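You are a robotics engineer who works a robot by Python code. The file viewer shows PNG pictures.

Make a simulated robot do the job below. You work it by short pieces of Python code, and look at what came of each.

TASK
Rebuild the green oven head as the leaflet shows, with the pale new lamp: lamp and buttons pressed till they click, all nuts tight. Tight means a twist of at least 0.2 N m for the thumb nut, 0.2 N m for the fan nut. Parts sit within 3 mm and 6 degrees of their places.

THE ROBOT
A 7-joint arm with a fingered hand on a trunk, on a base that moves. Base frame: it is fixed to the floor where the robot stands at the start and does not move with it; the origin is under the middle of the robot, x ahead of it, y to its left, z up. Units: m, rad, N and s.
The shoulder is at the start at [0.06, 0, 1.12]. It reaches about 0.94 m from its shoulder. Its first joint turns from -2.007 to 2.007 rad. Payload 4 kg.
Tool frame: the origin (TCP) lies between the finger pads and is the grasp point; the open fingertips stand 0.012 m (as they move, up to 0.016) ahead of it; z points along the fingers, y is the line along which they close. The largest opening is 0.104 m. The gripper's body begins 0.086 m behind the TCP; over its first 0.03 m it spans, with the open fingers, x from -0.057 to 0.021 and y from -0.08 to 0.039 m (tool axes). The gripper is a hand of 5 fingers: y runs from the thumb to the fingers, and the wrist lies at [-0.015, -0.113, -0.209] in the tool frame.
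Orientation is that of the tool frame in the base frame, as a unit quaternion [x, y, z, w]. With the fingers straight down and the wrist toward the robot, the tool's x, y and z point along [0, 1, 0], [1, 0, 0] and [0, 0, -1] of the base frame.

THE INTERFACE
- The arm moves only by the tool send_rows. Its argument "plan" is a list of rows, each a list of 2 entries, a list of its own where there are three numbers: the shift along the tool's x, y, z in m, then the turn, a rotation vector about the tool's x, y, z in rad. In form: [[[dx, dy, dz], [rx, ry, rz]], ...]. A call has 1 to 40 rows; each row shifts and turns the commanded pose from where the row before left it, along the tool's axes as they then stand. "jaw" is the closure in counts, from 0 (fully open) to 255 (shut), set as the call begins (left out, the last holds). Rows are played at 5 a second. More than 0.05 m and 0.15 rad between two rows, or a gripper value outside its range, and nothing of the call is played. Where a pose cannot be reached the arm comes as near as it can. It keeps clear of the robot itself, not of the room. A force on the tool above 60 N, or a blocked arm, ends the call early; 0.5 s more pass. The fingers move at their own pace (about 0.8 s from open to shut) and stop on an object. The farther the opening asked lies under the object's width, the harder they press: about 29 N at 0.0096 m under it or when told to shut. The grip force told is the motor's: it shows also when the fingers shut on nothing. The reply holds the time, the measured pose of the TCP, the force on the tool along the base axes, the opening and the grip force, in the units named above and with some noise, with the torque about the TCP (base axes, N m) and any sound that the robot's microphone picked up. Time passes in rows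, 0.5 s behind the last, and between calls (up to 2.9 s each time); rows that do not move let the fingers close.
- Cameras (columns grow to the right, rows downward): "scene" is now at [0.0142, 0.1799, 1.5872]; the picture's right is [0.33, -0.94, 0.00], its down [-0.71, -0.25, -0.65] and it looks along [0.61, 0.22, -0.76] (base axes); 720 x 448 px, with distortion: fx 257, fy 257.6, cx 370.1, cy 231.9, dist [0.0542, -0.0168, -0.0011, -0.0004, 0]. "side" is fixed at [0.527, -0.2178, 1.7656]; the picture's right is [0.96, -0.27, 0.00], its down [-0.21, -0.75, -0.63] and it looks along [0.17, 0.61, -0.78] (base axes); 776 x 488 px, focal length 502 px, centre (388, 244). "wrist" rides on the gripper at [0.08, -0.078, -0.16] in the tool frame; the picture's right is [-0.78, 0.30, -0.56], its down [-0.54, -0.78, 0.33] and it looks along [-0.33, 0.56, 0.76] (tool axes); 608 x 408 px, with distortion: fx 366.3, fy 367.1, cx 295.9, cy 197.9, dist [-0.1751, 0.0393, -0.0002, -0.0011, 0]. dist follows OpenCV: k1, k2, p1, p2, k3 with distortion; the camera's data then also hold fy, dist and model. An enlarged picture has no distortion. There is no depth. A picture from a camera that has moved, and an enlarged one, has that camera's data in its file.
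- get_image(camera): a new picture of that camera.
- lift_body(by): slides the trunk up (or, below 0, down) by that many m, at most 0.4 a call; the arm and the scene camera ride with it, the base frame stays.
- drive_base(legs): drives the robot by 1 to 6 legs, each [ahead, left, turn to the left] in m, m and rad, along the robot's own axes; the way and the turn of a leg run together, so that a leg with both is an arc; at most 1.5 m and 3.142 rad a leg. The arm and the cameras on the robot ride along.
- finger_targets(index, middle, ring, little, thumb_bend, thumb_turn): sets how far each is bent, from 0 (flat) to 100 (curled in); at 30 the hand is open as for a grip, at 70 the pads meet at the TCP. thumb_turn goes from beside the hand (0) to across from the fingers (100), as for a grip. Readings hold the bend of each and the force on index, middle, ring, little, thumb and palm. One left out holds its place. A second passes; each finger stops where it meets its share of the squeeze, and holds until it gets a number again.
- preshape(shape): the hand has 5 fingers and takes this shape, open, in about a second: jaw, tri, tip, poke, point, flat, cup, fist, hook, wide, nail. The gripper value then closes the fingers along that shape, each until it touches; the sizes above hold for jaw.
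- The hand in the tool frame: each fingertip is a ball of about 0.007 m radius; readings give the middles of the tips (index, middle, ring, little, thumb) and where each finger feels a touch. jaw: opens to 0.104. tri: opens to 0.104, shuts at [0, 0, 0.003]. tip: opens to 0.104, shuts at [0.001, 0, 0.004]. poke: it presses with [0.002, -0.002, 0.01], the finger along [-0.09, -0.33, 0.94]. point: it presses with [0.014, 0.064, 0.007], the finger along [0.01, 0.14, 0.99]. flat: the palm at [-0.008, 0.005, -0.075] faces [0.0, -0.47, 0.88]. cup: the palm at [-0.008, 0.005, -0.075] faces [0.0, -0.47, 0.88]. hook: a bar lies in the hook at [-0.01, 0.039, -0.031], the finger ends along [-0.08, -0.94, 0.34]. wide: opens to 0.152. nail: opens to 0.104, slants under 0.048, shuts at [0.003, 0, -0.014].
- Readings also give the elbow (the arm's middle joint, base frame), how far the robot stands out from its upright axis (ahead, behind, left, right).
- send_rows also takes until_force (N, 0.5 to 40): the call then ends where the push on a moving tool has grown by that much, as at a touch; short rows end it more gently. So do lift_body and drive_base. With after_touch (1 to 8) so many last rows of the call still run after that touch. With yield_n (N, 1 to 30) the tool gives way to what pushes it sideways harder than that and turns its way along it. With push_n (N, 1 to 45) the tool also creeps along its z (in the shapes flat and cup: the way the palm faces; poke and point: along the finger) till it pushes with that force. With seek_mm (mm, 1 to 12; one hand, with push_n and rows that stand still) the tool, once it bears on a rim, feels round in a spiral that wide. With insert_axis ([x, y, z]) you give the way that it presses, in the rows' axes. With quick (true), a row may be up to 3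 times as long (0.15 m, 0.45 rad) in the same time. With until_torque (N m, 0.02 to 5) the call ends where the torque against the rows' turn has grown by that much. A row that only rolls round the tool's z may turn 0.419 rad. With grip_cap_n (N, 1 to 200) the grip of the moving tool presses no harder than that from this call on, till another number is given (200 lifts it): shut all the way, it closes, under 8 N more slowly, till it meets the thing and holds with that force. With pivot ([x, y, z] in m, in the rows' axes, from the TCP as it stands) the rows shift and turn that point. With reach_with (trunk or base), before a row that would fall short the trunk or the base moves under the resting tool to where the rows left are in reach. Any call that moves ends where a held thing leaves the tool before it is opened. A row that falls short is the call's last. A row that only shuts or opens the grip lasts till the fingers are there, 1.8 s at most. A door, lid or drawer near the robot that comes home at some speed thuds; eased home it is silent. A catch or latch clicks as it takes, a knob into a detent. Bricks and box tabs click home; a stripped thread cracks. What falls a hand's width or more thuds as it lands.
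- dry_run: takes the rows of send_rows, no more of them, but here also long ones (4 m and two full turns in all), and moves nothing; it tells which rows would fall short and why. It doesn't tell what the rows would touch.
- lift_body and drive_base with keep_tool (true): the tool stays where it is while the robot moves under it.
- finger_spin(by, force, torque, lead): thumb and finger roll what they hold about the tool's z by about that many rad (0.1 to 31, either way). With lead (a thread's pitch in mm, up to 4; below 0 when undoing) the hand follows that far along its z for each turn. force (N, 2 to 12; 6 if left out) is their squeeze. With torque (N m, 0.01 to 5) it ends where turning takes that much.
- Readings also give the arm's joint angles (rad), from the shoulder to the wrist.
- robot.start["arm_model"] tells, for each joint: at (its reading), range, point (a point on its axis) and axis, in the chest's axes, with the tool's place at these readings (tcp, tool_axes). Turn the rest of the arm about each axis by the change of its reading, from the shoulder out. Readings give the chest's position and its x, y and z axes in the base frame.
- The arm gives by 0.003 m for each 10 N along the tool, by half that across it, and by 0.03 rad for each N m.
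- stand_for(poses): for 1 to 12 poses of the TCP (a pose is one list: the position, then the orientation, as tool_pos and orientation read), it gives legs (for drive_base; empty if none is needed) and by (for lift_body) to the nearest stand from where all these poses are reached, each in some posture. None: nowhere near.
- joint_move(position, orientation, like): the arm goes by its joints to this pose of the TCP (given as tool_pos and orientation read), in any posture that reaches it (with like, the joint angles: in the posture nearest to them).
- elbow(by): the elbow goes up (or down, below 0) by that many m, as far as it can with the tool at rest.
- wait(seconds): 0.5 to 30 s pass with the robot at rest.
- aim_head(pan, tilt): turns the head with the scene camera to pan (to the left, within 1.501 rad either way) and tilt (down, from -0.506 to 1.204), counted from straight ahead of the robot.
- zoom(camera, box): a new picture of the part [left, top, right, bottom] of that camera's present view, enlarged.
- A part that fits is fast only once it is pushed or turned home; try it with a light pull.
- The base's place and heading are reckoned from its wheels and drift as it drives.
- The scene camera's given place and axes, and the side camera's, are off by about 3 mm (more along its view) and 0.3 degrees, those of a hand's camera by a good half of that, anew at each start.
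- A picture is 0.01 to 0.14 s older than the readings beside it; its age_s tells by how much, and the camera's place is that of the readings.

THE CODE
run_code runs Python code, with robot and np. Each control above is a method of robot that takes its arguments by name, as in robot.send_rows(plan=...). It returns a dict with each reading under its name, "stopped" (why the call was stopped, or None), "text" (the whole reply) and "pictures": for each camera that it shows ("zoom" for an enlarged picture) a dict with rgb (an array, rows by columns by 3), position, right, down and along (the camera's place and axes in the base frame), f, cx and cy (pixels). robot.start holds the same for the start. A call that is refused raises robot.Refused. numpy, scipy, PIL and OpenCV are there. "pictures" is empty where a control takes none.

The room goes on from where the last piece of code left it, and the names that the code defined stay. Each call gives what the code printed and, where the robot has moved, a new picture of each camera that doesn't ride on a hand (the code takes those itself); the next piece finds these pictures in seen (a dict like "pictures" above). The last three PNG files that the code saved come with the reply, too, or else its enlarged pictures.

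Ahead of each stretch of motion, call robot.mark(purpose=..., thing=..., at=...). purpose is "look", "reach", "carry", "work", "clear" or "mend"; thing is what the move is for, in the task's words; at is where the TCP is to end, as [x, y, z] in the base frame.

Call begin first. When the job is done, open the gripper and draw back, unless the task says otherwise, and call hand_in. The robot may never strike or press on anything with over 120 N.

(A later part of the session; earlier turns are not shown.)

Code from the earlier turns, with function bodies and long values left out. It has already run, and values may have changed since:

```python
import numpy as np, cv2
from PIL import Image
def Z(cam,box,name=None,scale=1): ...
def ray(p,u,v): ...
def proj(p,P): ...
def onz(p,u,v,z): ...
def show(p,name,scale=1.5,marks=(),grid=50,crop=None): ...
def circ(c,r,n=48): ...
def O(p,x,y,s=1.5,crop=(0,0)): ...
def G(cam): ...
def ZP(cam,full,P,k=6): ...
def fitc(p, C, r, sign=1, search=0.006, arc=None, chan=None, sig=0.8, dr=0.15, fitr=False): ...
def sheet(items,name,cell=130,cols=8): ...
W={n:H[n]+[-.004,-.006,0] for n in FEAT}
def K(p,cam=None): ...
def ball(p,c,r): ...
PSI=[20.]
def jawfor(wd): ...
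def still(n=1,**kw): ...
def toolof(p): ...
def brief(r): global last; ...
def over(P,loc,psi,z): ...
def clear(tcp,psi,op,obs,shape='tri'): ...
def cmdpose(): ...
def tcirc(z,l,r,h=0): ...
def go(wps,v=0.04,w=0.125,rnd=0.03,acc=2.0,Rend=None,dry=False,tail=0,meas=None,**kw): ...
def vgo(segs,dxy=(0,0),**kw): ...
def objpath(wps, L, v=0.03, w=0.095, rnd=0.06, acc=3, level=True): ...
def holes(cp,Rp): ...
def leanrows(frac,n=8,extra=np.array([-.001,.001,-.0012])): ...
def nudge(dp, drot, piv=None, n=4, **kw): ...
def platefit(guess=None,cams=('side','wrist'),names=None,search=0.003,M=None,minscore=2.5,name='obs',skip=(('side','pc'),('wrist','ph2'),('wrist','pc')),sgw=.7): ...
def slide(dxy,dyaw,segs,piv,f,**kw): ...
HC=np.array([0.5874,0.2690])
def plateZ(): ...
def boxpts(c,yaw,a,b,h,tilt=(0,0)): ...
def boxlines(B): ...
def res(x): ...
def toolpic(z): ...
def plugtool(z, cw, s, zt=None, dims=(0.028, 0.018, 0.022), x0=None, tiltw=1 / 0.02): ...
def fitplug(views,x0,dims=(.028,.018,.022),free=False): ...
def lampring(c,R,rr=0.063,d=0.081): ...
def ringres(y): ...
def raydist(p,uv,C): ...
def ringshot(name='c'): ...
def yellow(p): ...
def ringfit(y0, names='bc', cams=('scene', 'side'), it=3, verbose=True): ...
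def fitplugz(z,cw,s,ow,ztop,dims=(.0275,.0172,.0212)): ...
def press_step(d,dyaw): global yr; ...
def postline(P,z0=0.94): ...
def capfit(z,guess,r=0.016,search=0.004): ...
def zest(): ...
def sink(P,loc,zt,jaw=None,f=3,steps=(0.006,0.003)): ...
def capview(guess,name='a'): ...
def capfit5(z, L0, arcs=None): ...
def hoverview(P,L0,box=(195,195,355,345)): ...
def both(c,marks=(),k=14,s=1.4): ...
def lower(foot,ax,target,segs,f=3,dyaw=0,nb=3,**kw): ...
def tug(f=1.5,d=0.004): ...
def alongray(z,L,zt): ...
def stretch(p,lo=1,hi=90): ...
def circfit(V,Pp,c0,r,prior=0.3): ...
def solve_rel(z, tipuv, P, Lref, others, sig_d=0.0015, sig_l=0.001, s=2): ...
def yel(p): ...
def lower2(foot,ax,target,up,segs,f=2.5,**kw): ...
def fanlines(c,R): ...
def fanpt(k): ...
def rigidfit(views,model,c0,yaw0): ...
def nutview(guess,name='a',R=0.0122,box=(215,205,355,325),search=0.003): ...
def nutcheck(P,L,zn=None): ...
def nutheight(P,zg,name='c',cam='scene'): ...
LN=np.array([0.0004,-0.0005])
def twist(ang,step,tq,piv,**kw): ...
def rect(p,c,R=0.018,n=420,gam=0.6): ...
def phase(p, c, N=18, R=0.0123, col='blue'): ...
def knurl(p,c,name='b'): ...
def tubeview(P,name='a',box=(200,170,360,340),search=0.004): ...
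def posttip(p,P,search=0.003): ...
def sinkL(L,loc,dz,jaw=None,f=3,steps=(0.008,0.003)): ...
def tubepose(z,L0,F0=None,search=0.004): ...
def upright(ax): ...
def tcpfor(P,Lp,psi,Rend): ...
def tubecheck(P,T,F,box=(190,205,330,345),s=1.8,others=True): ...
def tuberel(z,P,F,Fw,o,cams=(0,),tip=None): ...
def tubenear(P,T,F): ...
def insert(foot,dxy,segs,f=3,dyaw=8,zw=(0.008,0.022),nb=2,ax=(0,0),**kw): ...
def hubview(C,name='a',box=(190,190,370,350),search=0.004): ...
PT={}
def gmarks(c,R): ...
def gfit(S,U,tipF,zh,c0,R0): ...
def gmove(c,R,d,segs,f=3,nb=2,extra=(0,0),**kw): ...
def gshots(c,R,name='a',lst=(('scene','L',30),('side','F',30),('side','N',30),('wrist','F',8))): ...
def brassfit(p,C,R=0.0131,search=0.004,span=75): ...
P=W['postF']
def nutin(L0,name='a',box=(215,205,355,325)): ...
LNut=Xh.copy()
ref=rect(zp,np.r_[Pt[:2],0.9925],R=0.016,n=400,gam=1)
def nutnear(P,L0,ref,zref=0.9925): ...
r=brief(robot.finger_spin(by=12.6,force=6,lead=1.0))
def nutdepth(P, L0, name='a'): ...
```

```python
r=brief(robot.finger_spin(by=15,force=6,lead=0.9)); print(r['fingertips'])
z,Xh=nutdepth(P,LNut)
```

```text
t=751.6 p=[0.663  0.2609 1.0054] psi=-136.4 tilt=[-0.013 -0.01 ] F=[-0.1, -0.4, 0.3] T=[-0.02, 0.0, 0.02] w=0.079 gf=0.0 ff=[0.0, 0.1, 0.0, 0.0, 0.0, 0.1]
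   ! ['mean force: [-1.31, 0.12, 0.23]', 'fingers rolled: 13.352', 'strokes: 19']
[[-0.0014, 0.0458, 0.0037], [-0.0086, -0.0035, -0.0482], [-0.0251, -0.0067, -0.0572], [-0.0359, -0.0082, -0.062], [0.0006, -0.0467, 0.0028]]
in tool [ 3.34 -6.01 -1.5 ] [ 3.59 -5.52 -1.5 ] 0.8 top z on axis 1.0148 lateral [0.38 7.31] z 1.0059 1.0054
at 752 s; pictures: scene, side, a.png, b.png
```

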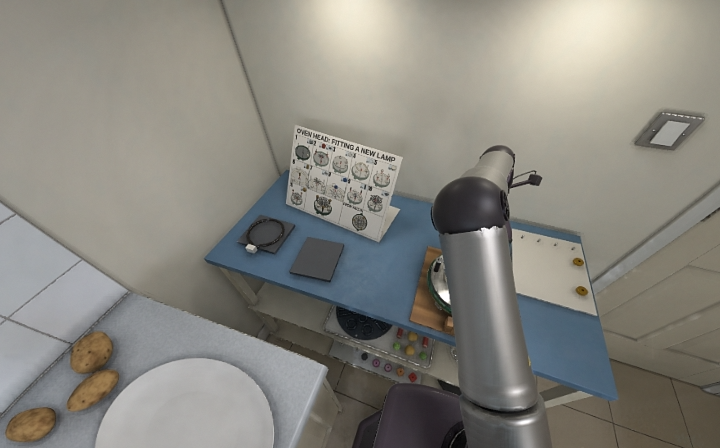

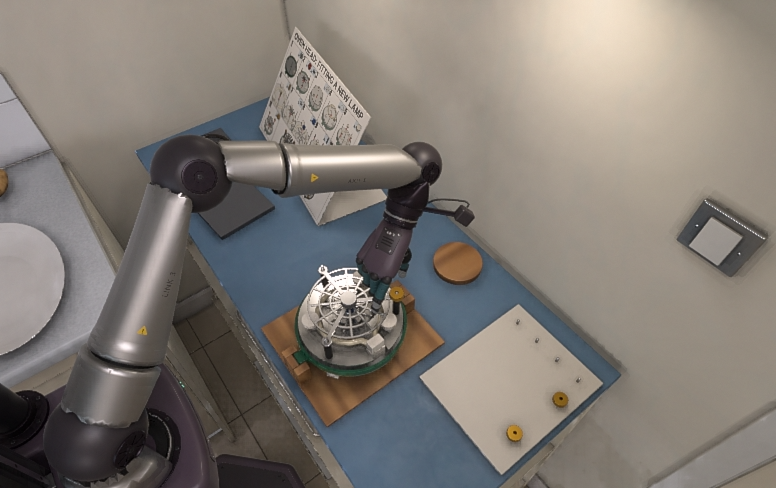

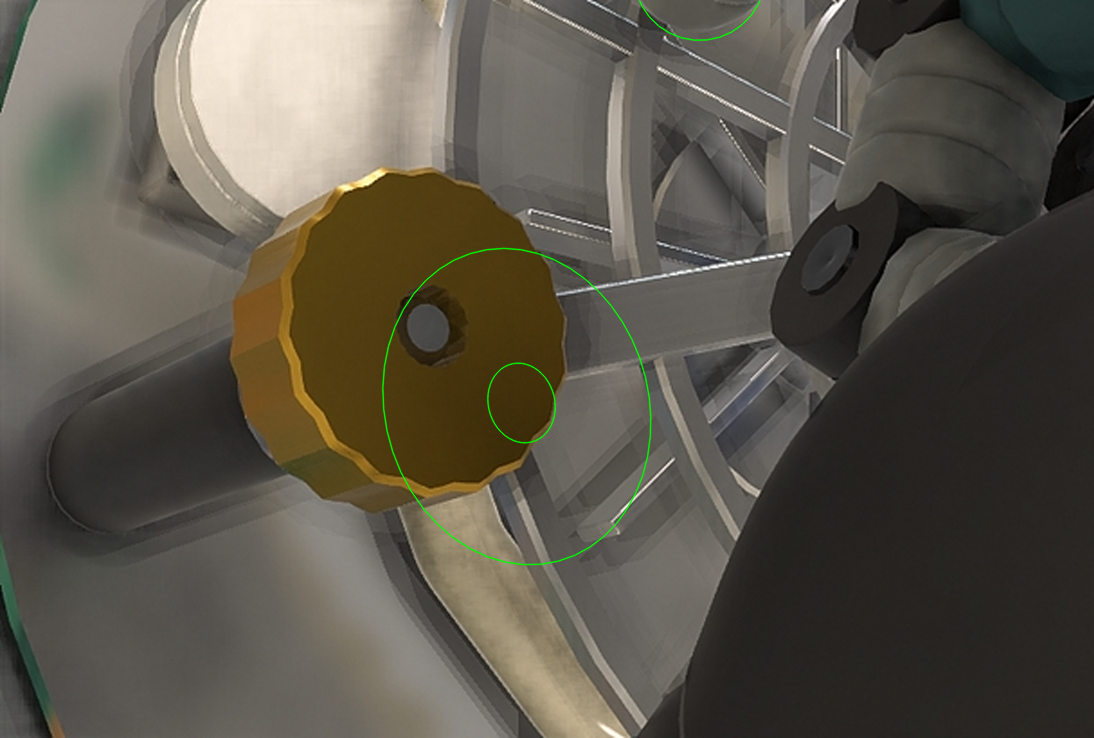

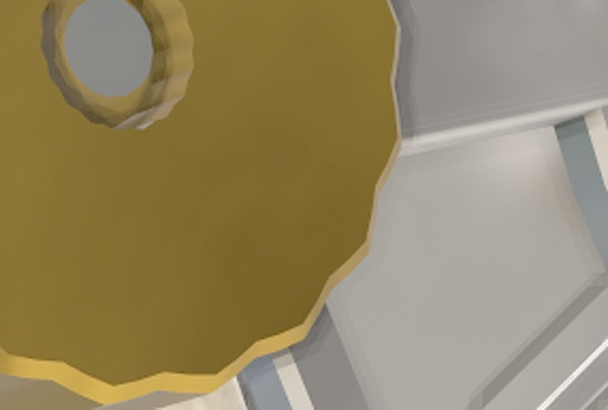

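```python
print(last['text'][:200]); PSI[0]=-136
def posts_now(names=('postL','postF','postN'),name='c',cams=('side',)):
    items=[]
    for cam in cams:
        full=K(G(cam),cam)
        for n in names:
            p=K(ZP(cam,full,W[n],26)); X_,s_,_=fitc(p,W[n],0.0019,0,0.002); items.append((p,X_,0.0019,f'{cam} {n} {s_:.1f}')); print(cam,n,((X_-W[n])*1000).round(2),round(s_,1)); PT[n][cam]=X_
    sheet(items,name,cols=6,cell=200)
posts_now()
ps=K(ZP('side',K(G('side'),'side'),np.r_[HC[:2],0.97],4)); show(ps,'b',1.5,grid=0,marks=[W[n] for n in('postF','postN','postL')])
```

```text
time: 751.6
tool_pos: [0.663, 0.2609, 1.0054]
orientation: [0.919, -0.394, -0.007, 0.004]
ft_force: [-0.1, -0.4, 0.3]
mean force: [-1.31, 0.12, 0.23]
wrist_torque: [-0.02, 0.0, 0.02]
grip_width: 0.079
side postL [ 1.01 -0.27  0.  ] 8.1
side postF [1.51 0.35 0.  ] 7.3
side postN [ 1.8  -0.36  0.  ] 3.4
at 752 s; pictures: c.png, b.png
```

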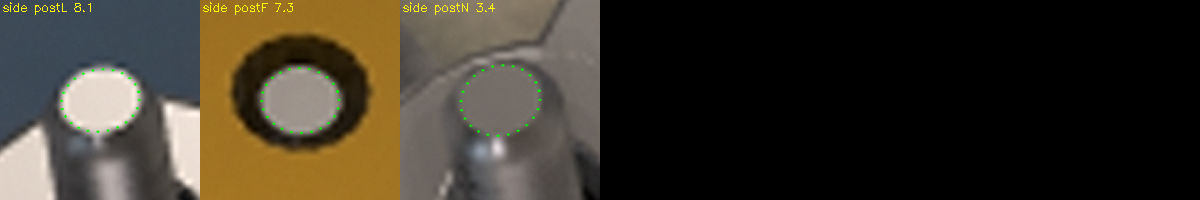

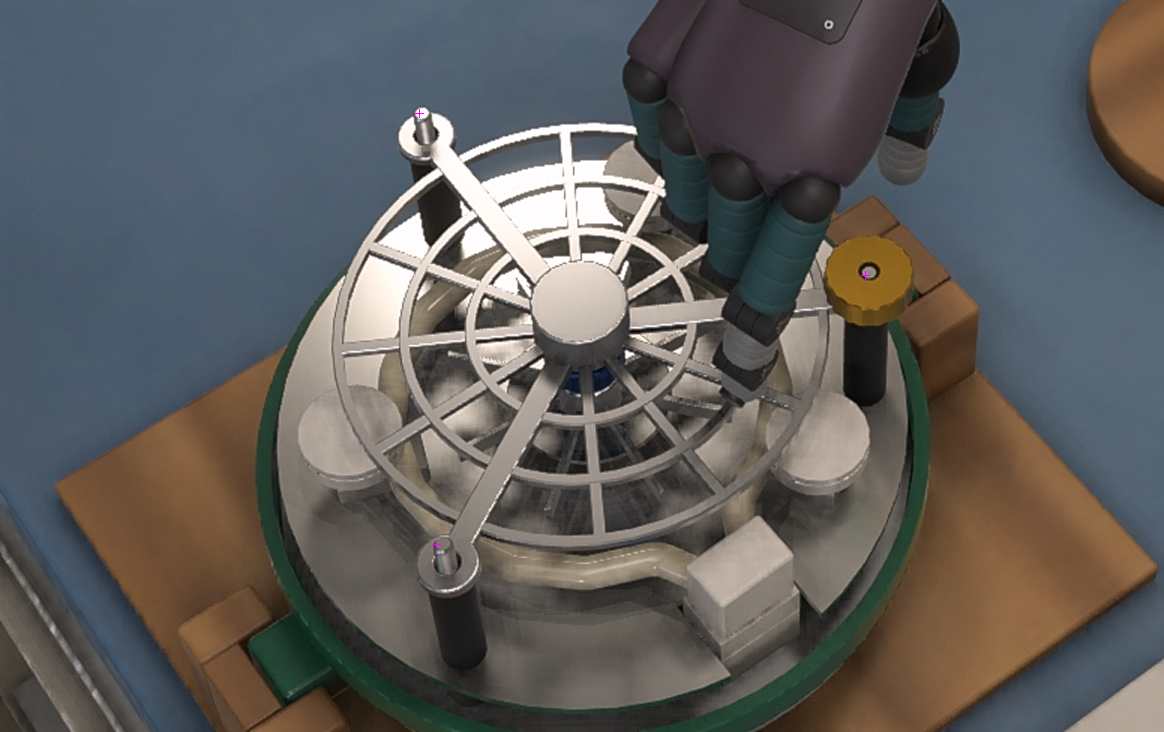

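```python
for n in PT: W[n]=PT[n]['side']
PC=np.mean([W[n] for n in PT],0)
psi=-25; t=over(W['n3'],LN,psi,0.912); p0=cmdpose()[0]
print(clear([*W['n3'][:2],0.882],psi,0.042,[('pin',W['pin'],0.003),('pin3',np.r_[W['t3'][:2],0.882],0.003),('n2',W['n2'],0.0135)],'tip'))
robot.mark(purpose='reach',thing='thumb nut',at=over(W['n3'],LN,psi,0.882)[:3])
r=go([[p0[0],p0[1],1.055,-132],[0.80,0.135,1.04,-72],[t[0],t[1],0.975,psi],t],meas=False,jaw=jawfor(0.044))
def brassview(C,name='a',box=(195,195,355,335)):
    z=K(Z('wrist',box),'wrist'); tp,Rt=toolof(z); q=toolpic(z); Xb,s_,_=brassfit(q,Rt.T@(C-tp),span=95,search=0.005)
    print('nut in tool',(Xb*1000).round(2),round(s_,1),'z',tp[2].round(4),last['tool_pos'][2],cmdpose()[0][2].round(4))
    show(z,name,1.8,grid=0,marks=[tcirc(z,Xb,0.0131),tcirc(z,Xb,0.0033),tcirc(z,Xb,0.0134,0.0095)]+[ball(z,tp+Rt@np.array(t),.0065) for t in (last['fingertips'][0],last['fingertips'][4])]); return z,Xb
z,L=brassview(W['n3'])
```

```text
[(33.3, 'pin'), (64.7, 'n2')]
t=756.7 p=[0.9235 0.0296 0.9129] psi=-24.7 tilt=[0. 0.] F=[0.1, 0.5, -0.8] T=[-0.03, 0.01, 0.0] w=0.0434 gf=0.0 ff=[0.0, 0.0, 0.0, 0.0, 0.1, 0.0]
   q [0.274, 1.007, -0.225, 1.138, -0.178, 0.422, 0.592]
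nut in tool [ 0.08 -1.14 30.39] 3.6 z 0.9137 0.9129 0.9114
at 757 s; pictures: scene, side, a.png
```

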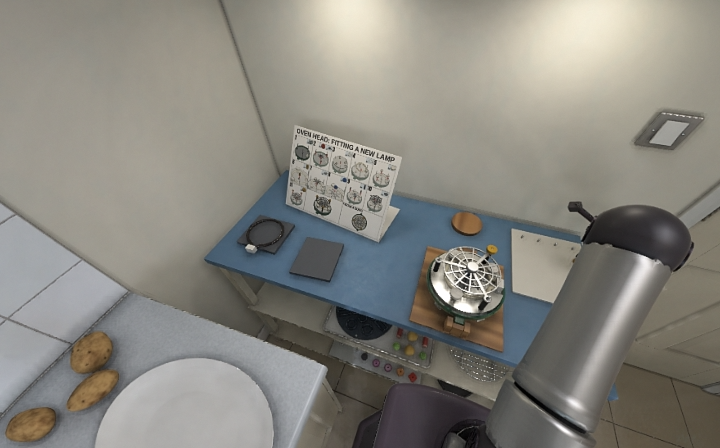

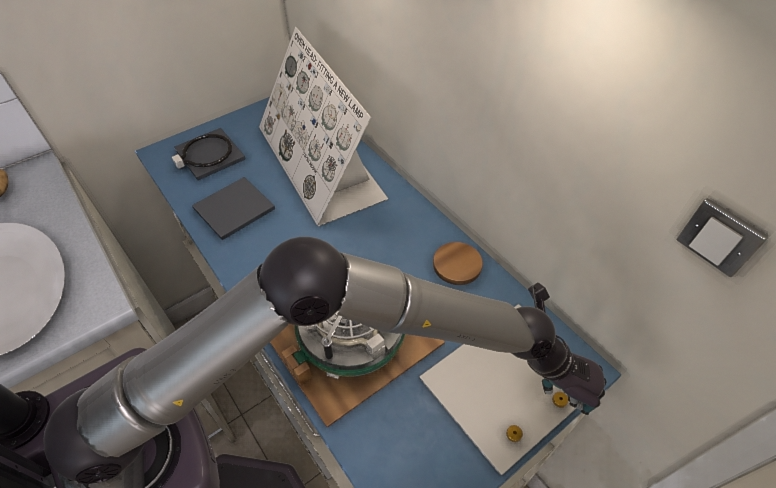

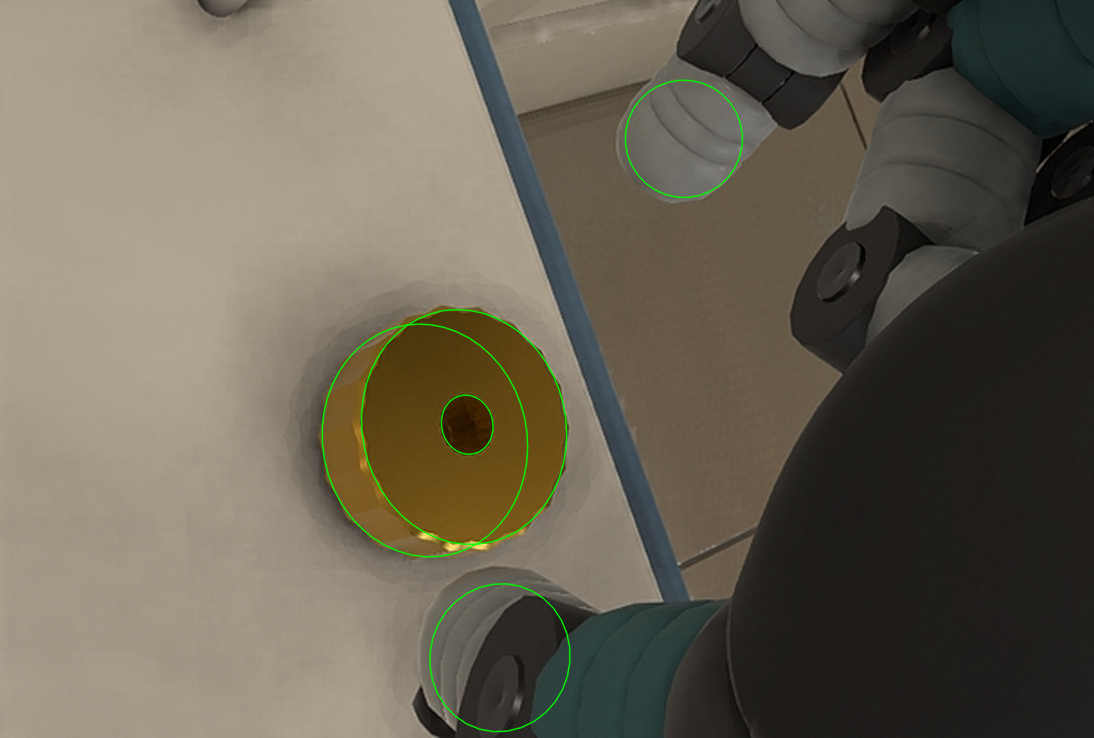

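```python
r=sinkL(L+[0.0003,-0.0003,0],LN+[-0.0002,-0.0005],zest()-0.8825,steps=(0.007,0.003))
z,L=brassview(W['n3'],box=(215,205,355,325))
posts_now(cams=('scene',))
```

```text
err [-0.33  0.35] down 30.3
t=758.6 p=[0.9229 0.0303 0.8827] psi=-24.7 tilt=[0. 0.] F=[-0.7, 0.2, 0.0] T=[0.04, -0.01, -0.02] w=0.0434 gf=0.0 ff=[0.0, 0.0, 0.0, 0.0, 0.0, 0.0]
nut in tool [ 0.37 -0.97 -1.95] 3.4 z 0.8814 0.8827 0.8814
scene postL [-0.16 -0.11  0.  ] 5.3
scene postF [-0.06 -0.13  0.  ] 8.1
scene postN [-0.08 -0.11  0.  ] 7.0
at 759 s; pictures: scene, side, a.png, c.png
```

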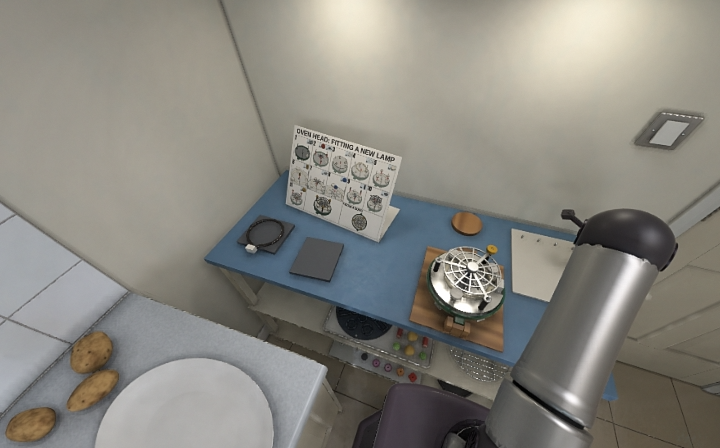

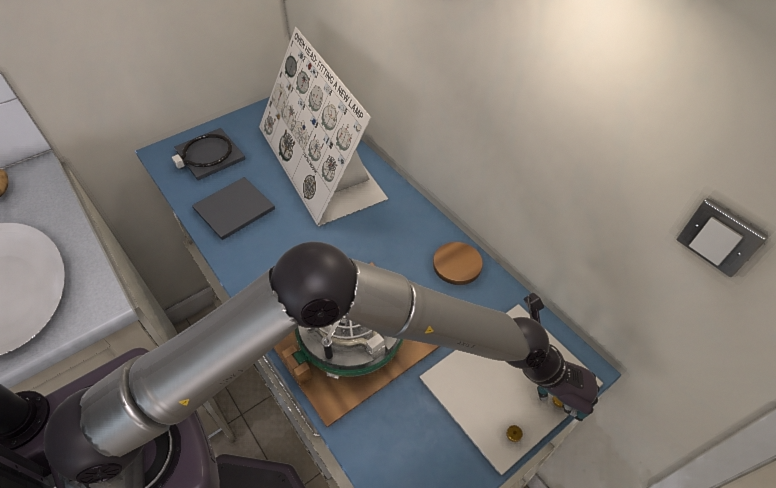

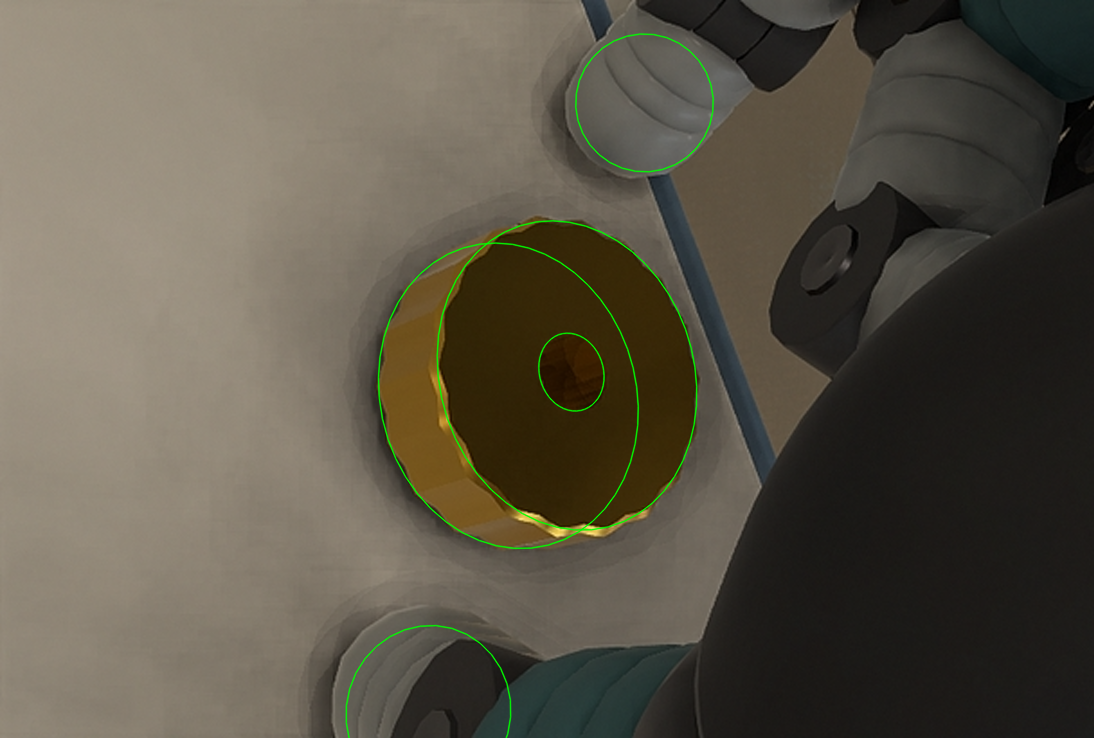

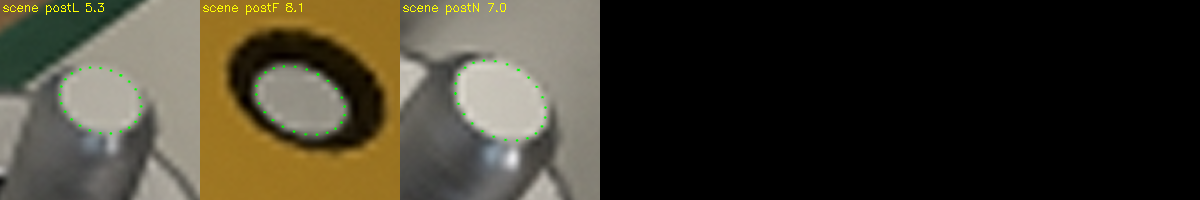

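```python
r=still(1,jaw=255,grip_cap_n=7); print(r['fingertips'])
P=W['postL']; robot.mark(purpose='carry',thing='thumb nut',at=[*P[:2],1.0095])
r=vgo([(0,1),(-0.004,0.004),(-0.021,0.011)]); print(r['fingertips'])
z,Xb,Xh=nutin([0,-0.001,-0.0014]); LNut=Xh.copy(); p0=cmdpose()[0]
for psi in (0,-15,-30):
    t=over(P,LNut,psi,1.043)
    go([[p0[0]-0.003,p0[1]+0.003,1.0,-25],[0.76,0.175,1.056,(psi-25)/2],[t[0]+0.012,t[1]-0.01,1.054,psi],t,[t[0],t[1],1.005,psi]],meas=False,v=0.035,dry=True)
```

```text
t=760.1 p=[0.923  0.0304 0.8826] psi=-24.7 tilt=[0. 0.] F=[0.5, 0.0, -0.2] T=[-0.02, -0.03, 0.01] w=0.0223 gf=4.7 ff=[5.8, 0.0, 0.0, 0.0, 5.6, 0.0]
   ! ['mean force: [0.23, 0.16, -0.32]', 'touch: [[-0.0015, 0.0139, 0.0042], -, -, -, [-0.0014, -0.0134, 0.0032]]']
[[0.0004, 0.0178, 0.0037], [-0.0092, -0.004, -0.0499], [-0.025, -0.0076, -0.059], [-0.0362, -0.0079, -0.0647], [0.0001, -0.0187, 0.0026]]
t=761.4 p=[0.9227 0.0294 0.9079] psi=-24.7 tilt=[0. 0.] F=[-0.6, -0.6, -0.3] T=[0.02, 0.0, 0.01] w=0.0222 gf=3.1 ff=[3.2, 0.0, 0.0, 0.0, 3.1, 0.0]
   ! ['touch: [[-0.0017, 0.0135, 0.0034], -, -, -, [-0.0023, -0.0133, 0.0032]]']
[[-0.0007, 0.0187, 0.0042], [-0.0086, -0.004, -0.0551], [-0.0248, -0.0065, -0.0618], [-0.0357, -0.0054, -0.0666], [0.0001, -0.0187, 0.0026]]
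nut in tool: outline [-1.49  0.01 -1.4 ] 3.4 bore [-1.51  0.32 -1.4 ] 0.9
20 every row is in reach
fingertips at the last pose, as now bent (base frame): [[0.575, 0.352, 1.001], [0.552, 0.343, 1.06], [0.55, 0.327, 1.067], [0.55, 0.316, 1.072], [0.537, 0.352, 1.002]]
20 every row is in reach
fingertips at the last pose, as now bent (base frame): [[0.575, 0.348, 1.001], [0.551, 0.345, 1.06], [0.545, 0.33, 1.067], [0.542, 0.32, 1.072], [0.539, 0.358, 1.002]]
20 every row is in reach
fingertips at the last pose, as now bent (base frame): [[0.574, 0.343, 1.001], [0.549, 0.347, 1.06], [0.54, 0.334, 1.067], [0.534, 0.324, 1.072], [0.541, 0.362, 1.002]]
at 761 s; pictures: scene, side, a.png
```

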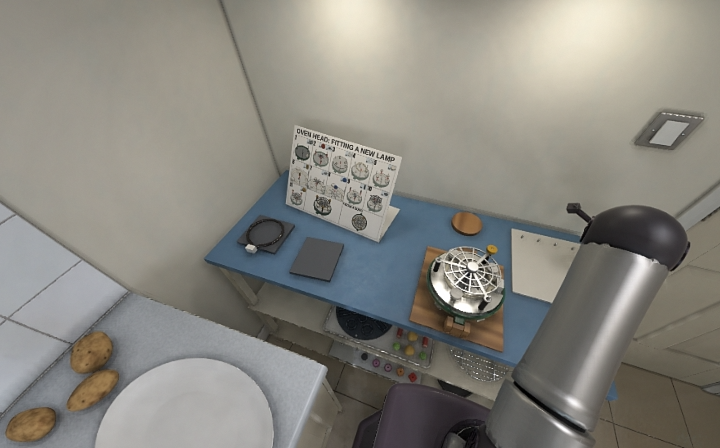

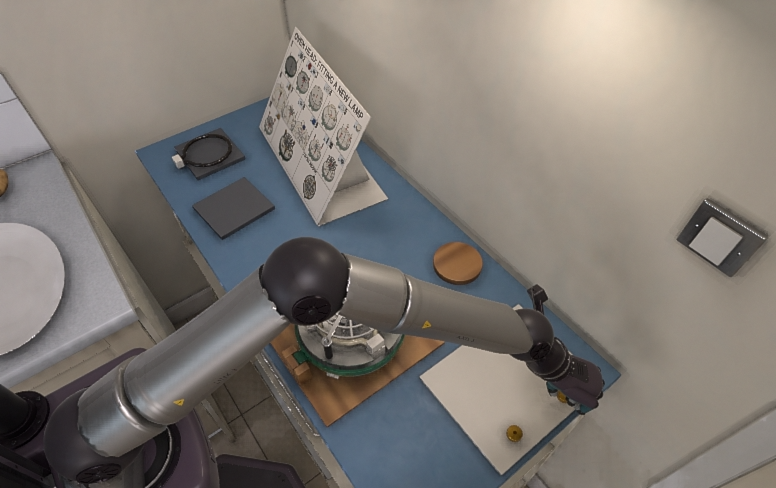

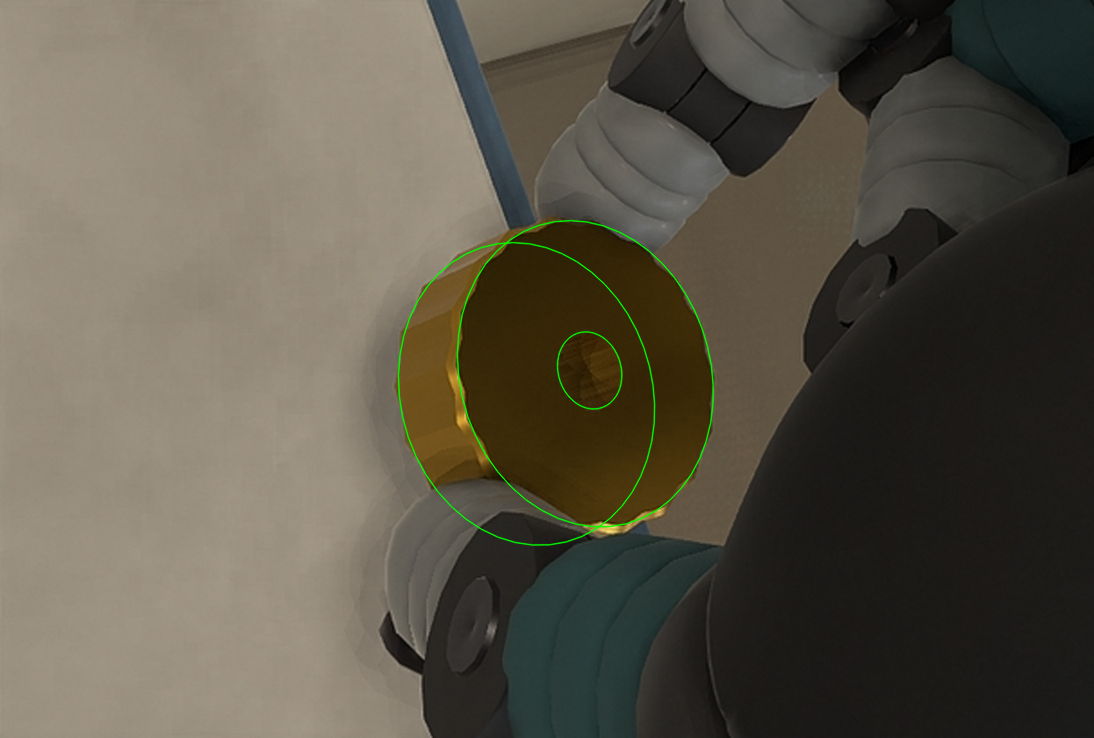

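```python
psi=-22; t=over(P,LNut,psi,1.044)
r=go([[p0[0]-0.003,p0[1]+0.003,1.0,-25],[0.76,0.175,1.056,(psi-25)/2],[t[0]+0.012,t[1]-0.01,1.054,psi],t],meas=False,v=0.03); print(r['fingertips'])
def nuthover(P,L0):
    z,Xb,Xh=nutin(L0,box=(180,200,340,340)); tp,Rt=toolof(z); Nw=tp+Rt@Xh; print('nut-post',((Nw-P)*1000).round(2),'z',tp[2].round(4),last['tool_pos'][2],cmdpose()[0][2].round(4))
    zp=K(ZP('wrist',K(G('wrist'),'wrist'),P-[0,0,0.004],9)); show(zp,'b',1.6,grid=0,marks=[P]); print('predicted tip',((proj(zp,P)+.5)*1.6-.5).round(1))
    return z,Xh,Nw,zp
z,LNut,Nw,zp=nuthover(P,LNut)
p=K(ZP('side',K(G('side'),'side'),P+[0,0,0.02],14)); show(p,'c',1.2,grid=0,marks=[circ(Nw,0.0131),circ(Nw-[0,0,0.0095],0.0134),circ(P,0.002)])
```

```text
t=767.0 p=[0.5565 0.3529 1.0446] psi=-21.9 tilt=[0.003 0.002] F=[-0.3, 0.1, -1.1] T=[0.02, 0.0, -0.05] w=0.0218 gf=3.1 ff=[3.0, 0.0, 0.1, 0.0, 3.0, 0.0]
   ! ['touch: [[-0.0013, 0.0131, 0.0042], -, -, -, [-0.0033, -0.0127, 0.0025]]']
   q [-0.983, 0.272, -0.48, 1.948, -0.663, 0.855, 1.691]
[[0.0006, 0.0179, 0.0033], [-0.009, -0.0032, -0.0541], [-0.0252, -0.0053, -0.061], [-0.0357, -0.0054, -0.0666], [-0.0008, -0.0196, 0.0043]]
nut in tool: outline [-1.91 -0.56 -1.4 ] 3.9 bore [-2.05 -0.25 -1.4 ] 0.9
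nut-post [ 0.51 -1.56 40.7 ] z 1.0455 1.0446 1.0452
predicted tip [534.5 308.5]
at 767 s; pictures: scene, side, a.png, b.png, c.png
```

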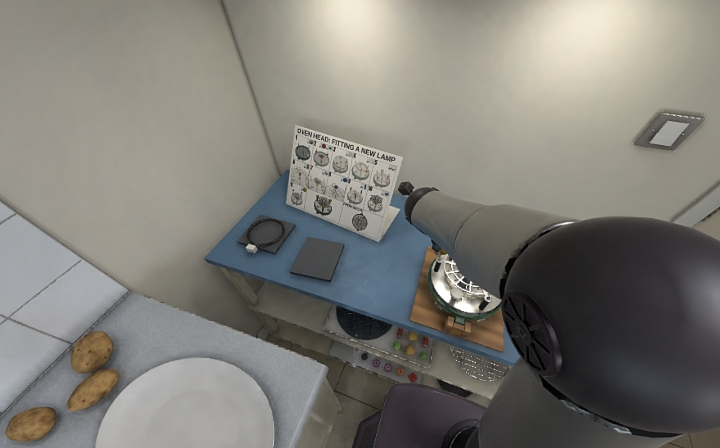

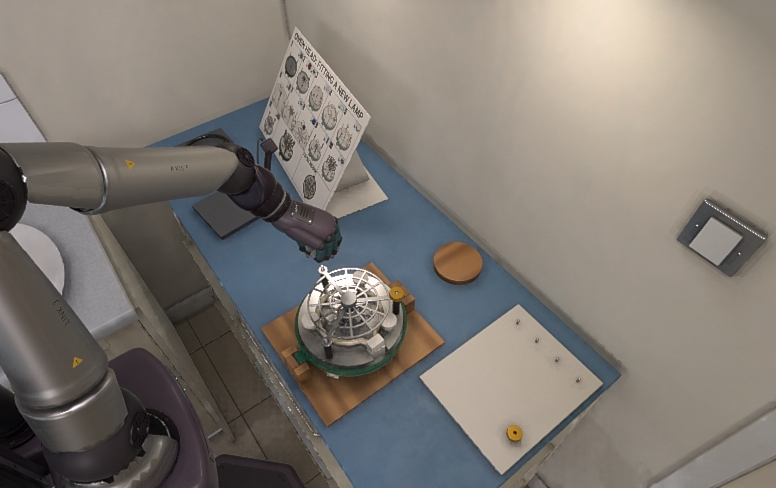

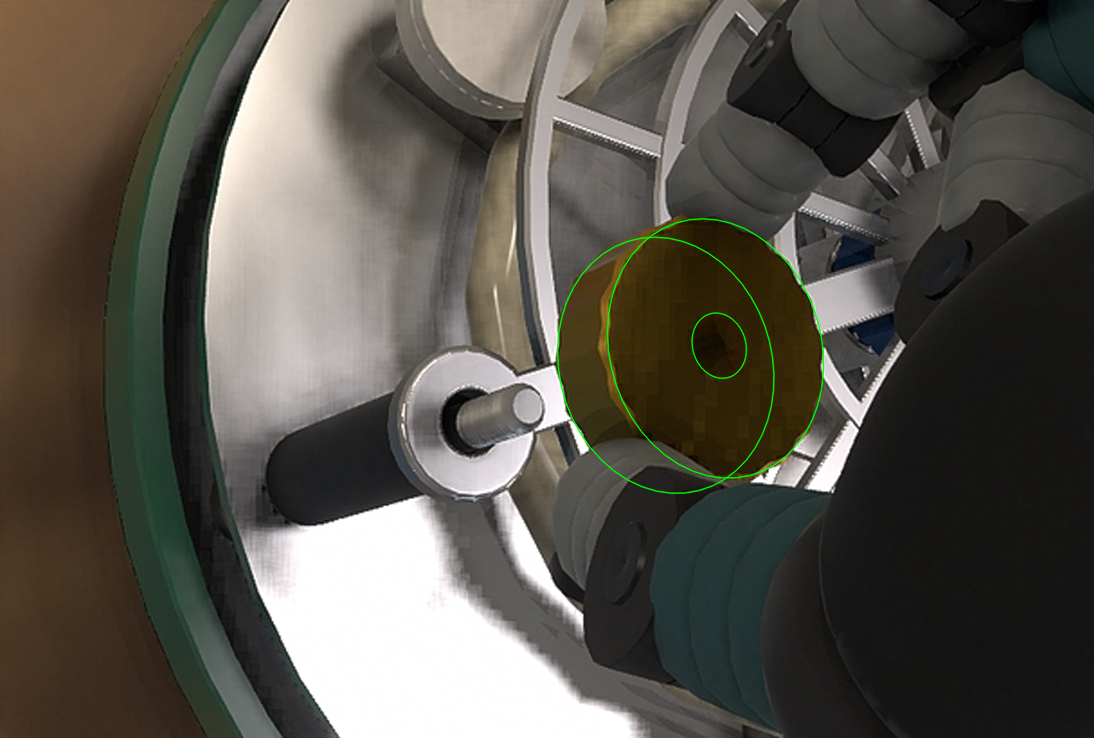

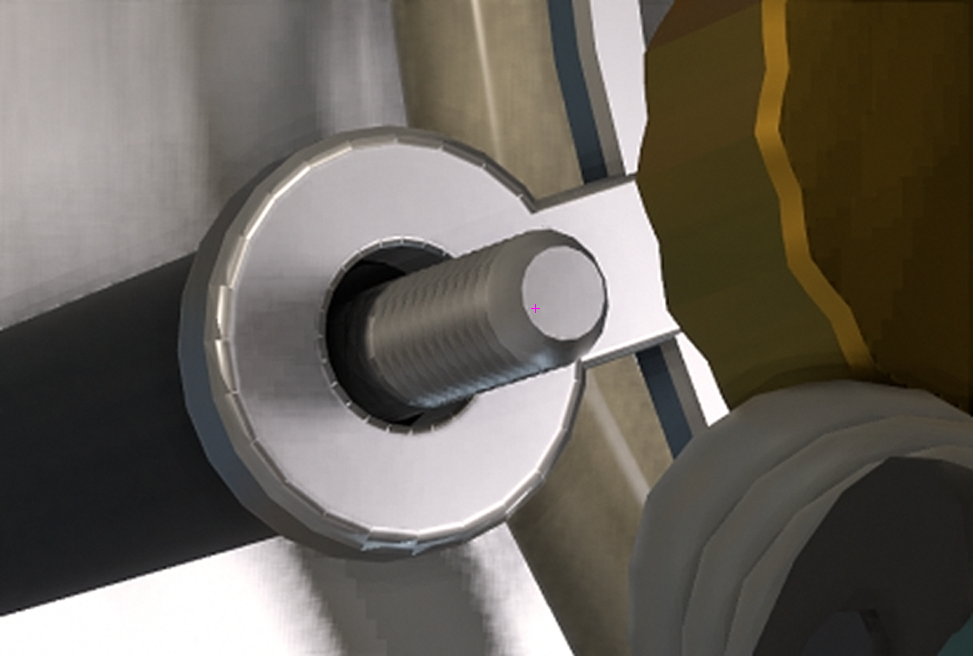

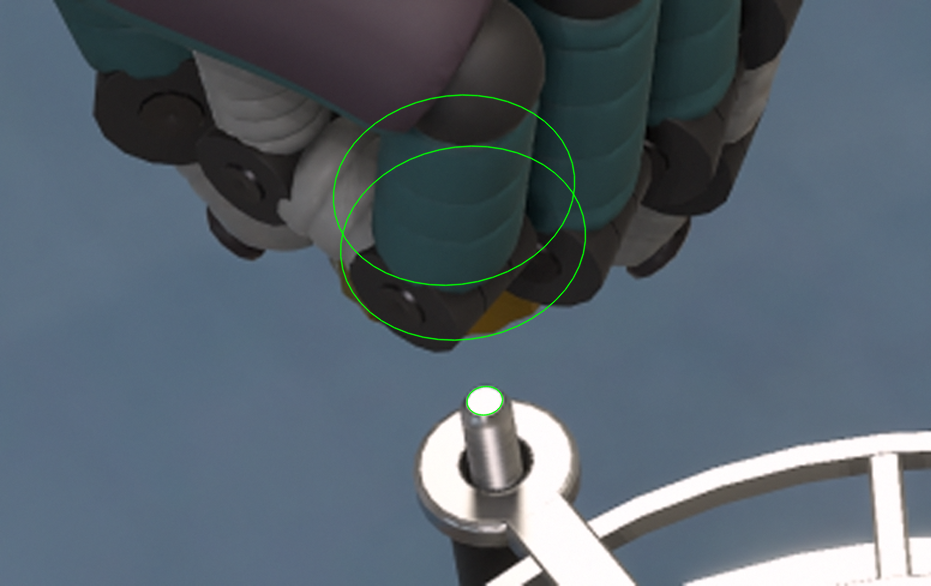

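```python
Pt=onz(*O(zp,563,293,1.6),1.0062); print('tip off',((Pt-P)*1000).round(2),'nut-tip',((Nw-Pt)*1000).round(2))
Nt=Nw+(P-Pt)
p=K(ZP('scene',K(G('scene'),'scene'),P+[0,0,0.02],18)); show(p,'c',1.4,grid=0,marks=[circ(Nt,0.0131),circ(Nt,0.0033),circ(Nt-[0,0,0.0095],0.0134),circ(P,0.002)])
```

```text
tip off [ 0.77 -1.33  0.03] nut-tip [-0.26 -0.23 40.68]
at 767 s; pictures: c.png
```

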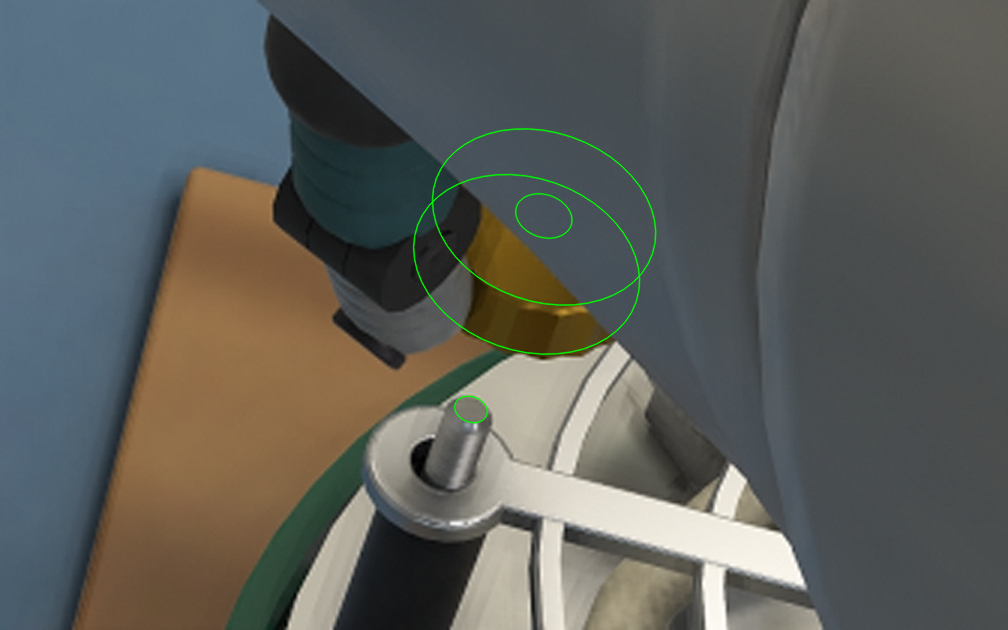

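```python
ref=rect(zp,np.r_[Pt[:2],0.9925],R=0.016,n=400,gam=1)
r=vgo([(0.018,0.006),(0.005,0.0025)],dxy=(Pt-Nw)[:2]+[0.0001,0],until_force=2.5)
z,Xh,Nw,Pm=nutnear(P,LNut,ref); Nt=Nw+(P-Pm)
p=K(ZP('scene',K(G('scene'),'scene'),P+[0,0,0.008],18)); show(p,'c',1.4,grid=0,marks=[circ(Nt,0.0131),circ(Nt,0.0033),circ(Nt-[0,0,0.0095],0.0134),circ(P,0.002)])
```

```text
t=768.5 p=[0.5572 0.3521 1.0208] psi=-21.9 tilt=[0.003 0.002] F=[-0.3, 0.6, -0.8] T=[-0.03, -0.03, 0.02] w=0.0218 gf=3.3 ff=[2.9, 0.0, 0.1, 0.1, 2.8, 0.0]
   ! ['touch: [[-0.0005, 0.0134, 0.0042], -, -, -, [-0.0019, -0.0126, 0.003]]']
nut in tool: outline [-1.72 -0.61 -1.4 ] 3.9 bore [-1.96 -0.22 -1.4 ] 0.8
post seen off [ 2.01 -0.4   0.  ] corr 0.77 nut-post [-0.76 -0.02 17.72] z 1.0225 1.0208 1.0222
at 768 s; pictures: scene, side, a.png, b.png, c.png
```

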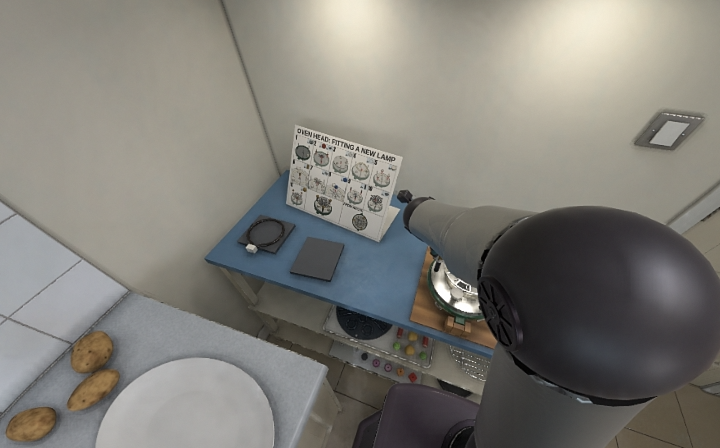

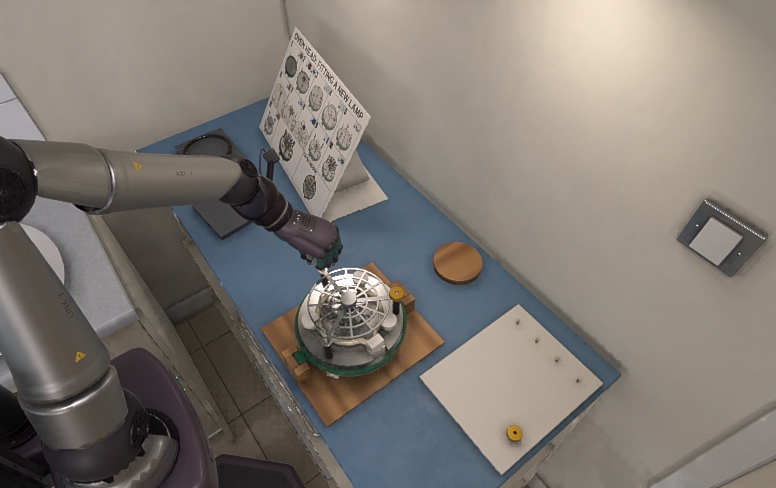

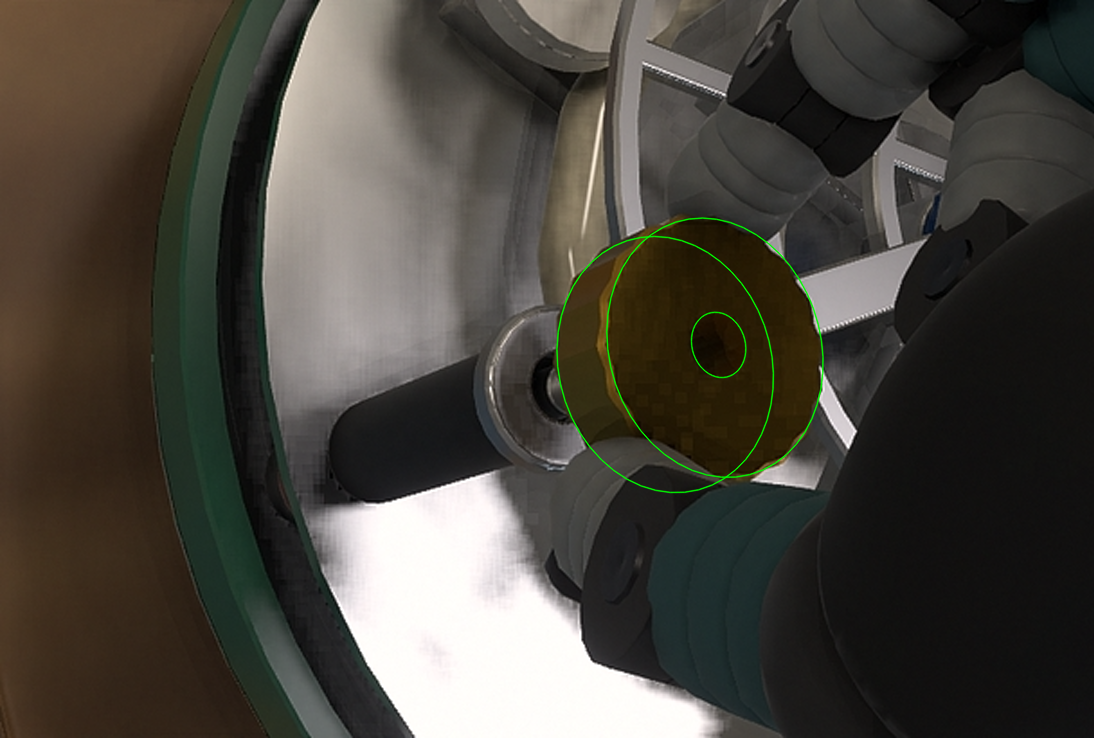

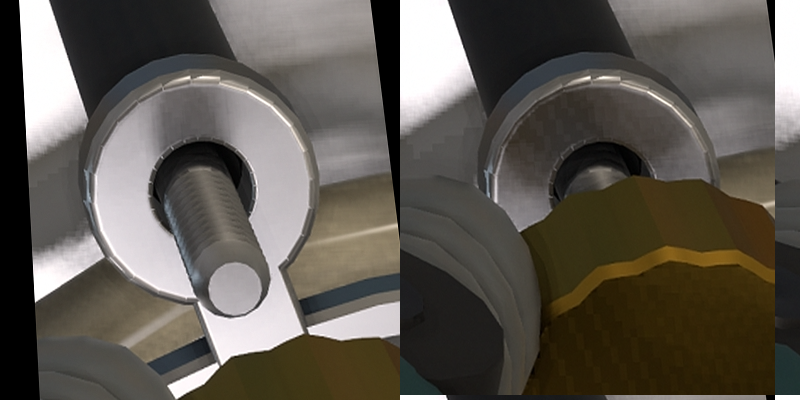

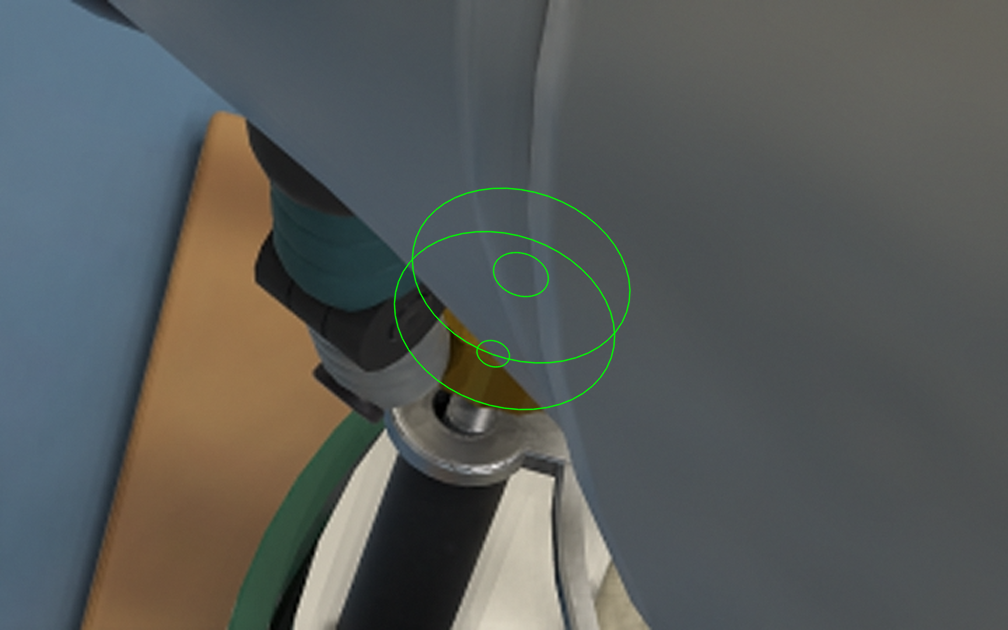

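```python
r=vgo([(0.002,0.001),(0.013,0.001)],dxy=(0.0006,0.0003),until_force=2.5); print(r['fingertips'])
z,Xh=nutdepth(P,LNut)
```

```text
t=772.0 p=[0.5577 0.3537 1.0097] psi=-21.9 tilt=[0.003 0.002] F=[-0.7, -0.5, 0.6] T=[0.0, 0.04, 0.01] w=0.0194 gf=4.1 ff=[2.9, 0.0, 0.1, 0.1, 3.6, 0.0]
   ! ['touch: [[-0.0023, 0.0121, 0.0041], -, -, -, [-0.0019, -0.0138, 0.003]]', "stopped in row 15: the force on the tool changed by as much as was asked; the commanded pose now lies on the row's line, as far along as the tool got"]
[[-0.0001, 0.0177, 0.0037], [-0.0091, -0.003, -0.0554], [-0.0253, -0.0061, -0.0617], [-0.0368, -0.0067, -0.0665], [0.0003, -0.0187, 0.0033]]
in tool [-2.67 -0.92 -1.4 ] [-2.31 -0.73 -1.4 ] 0.4 top z on axis 1.0112 lateral [0.9  0.35] z 1.0092 1.0097
at 772 s; pictures: scene, side, a.png, b.png
```

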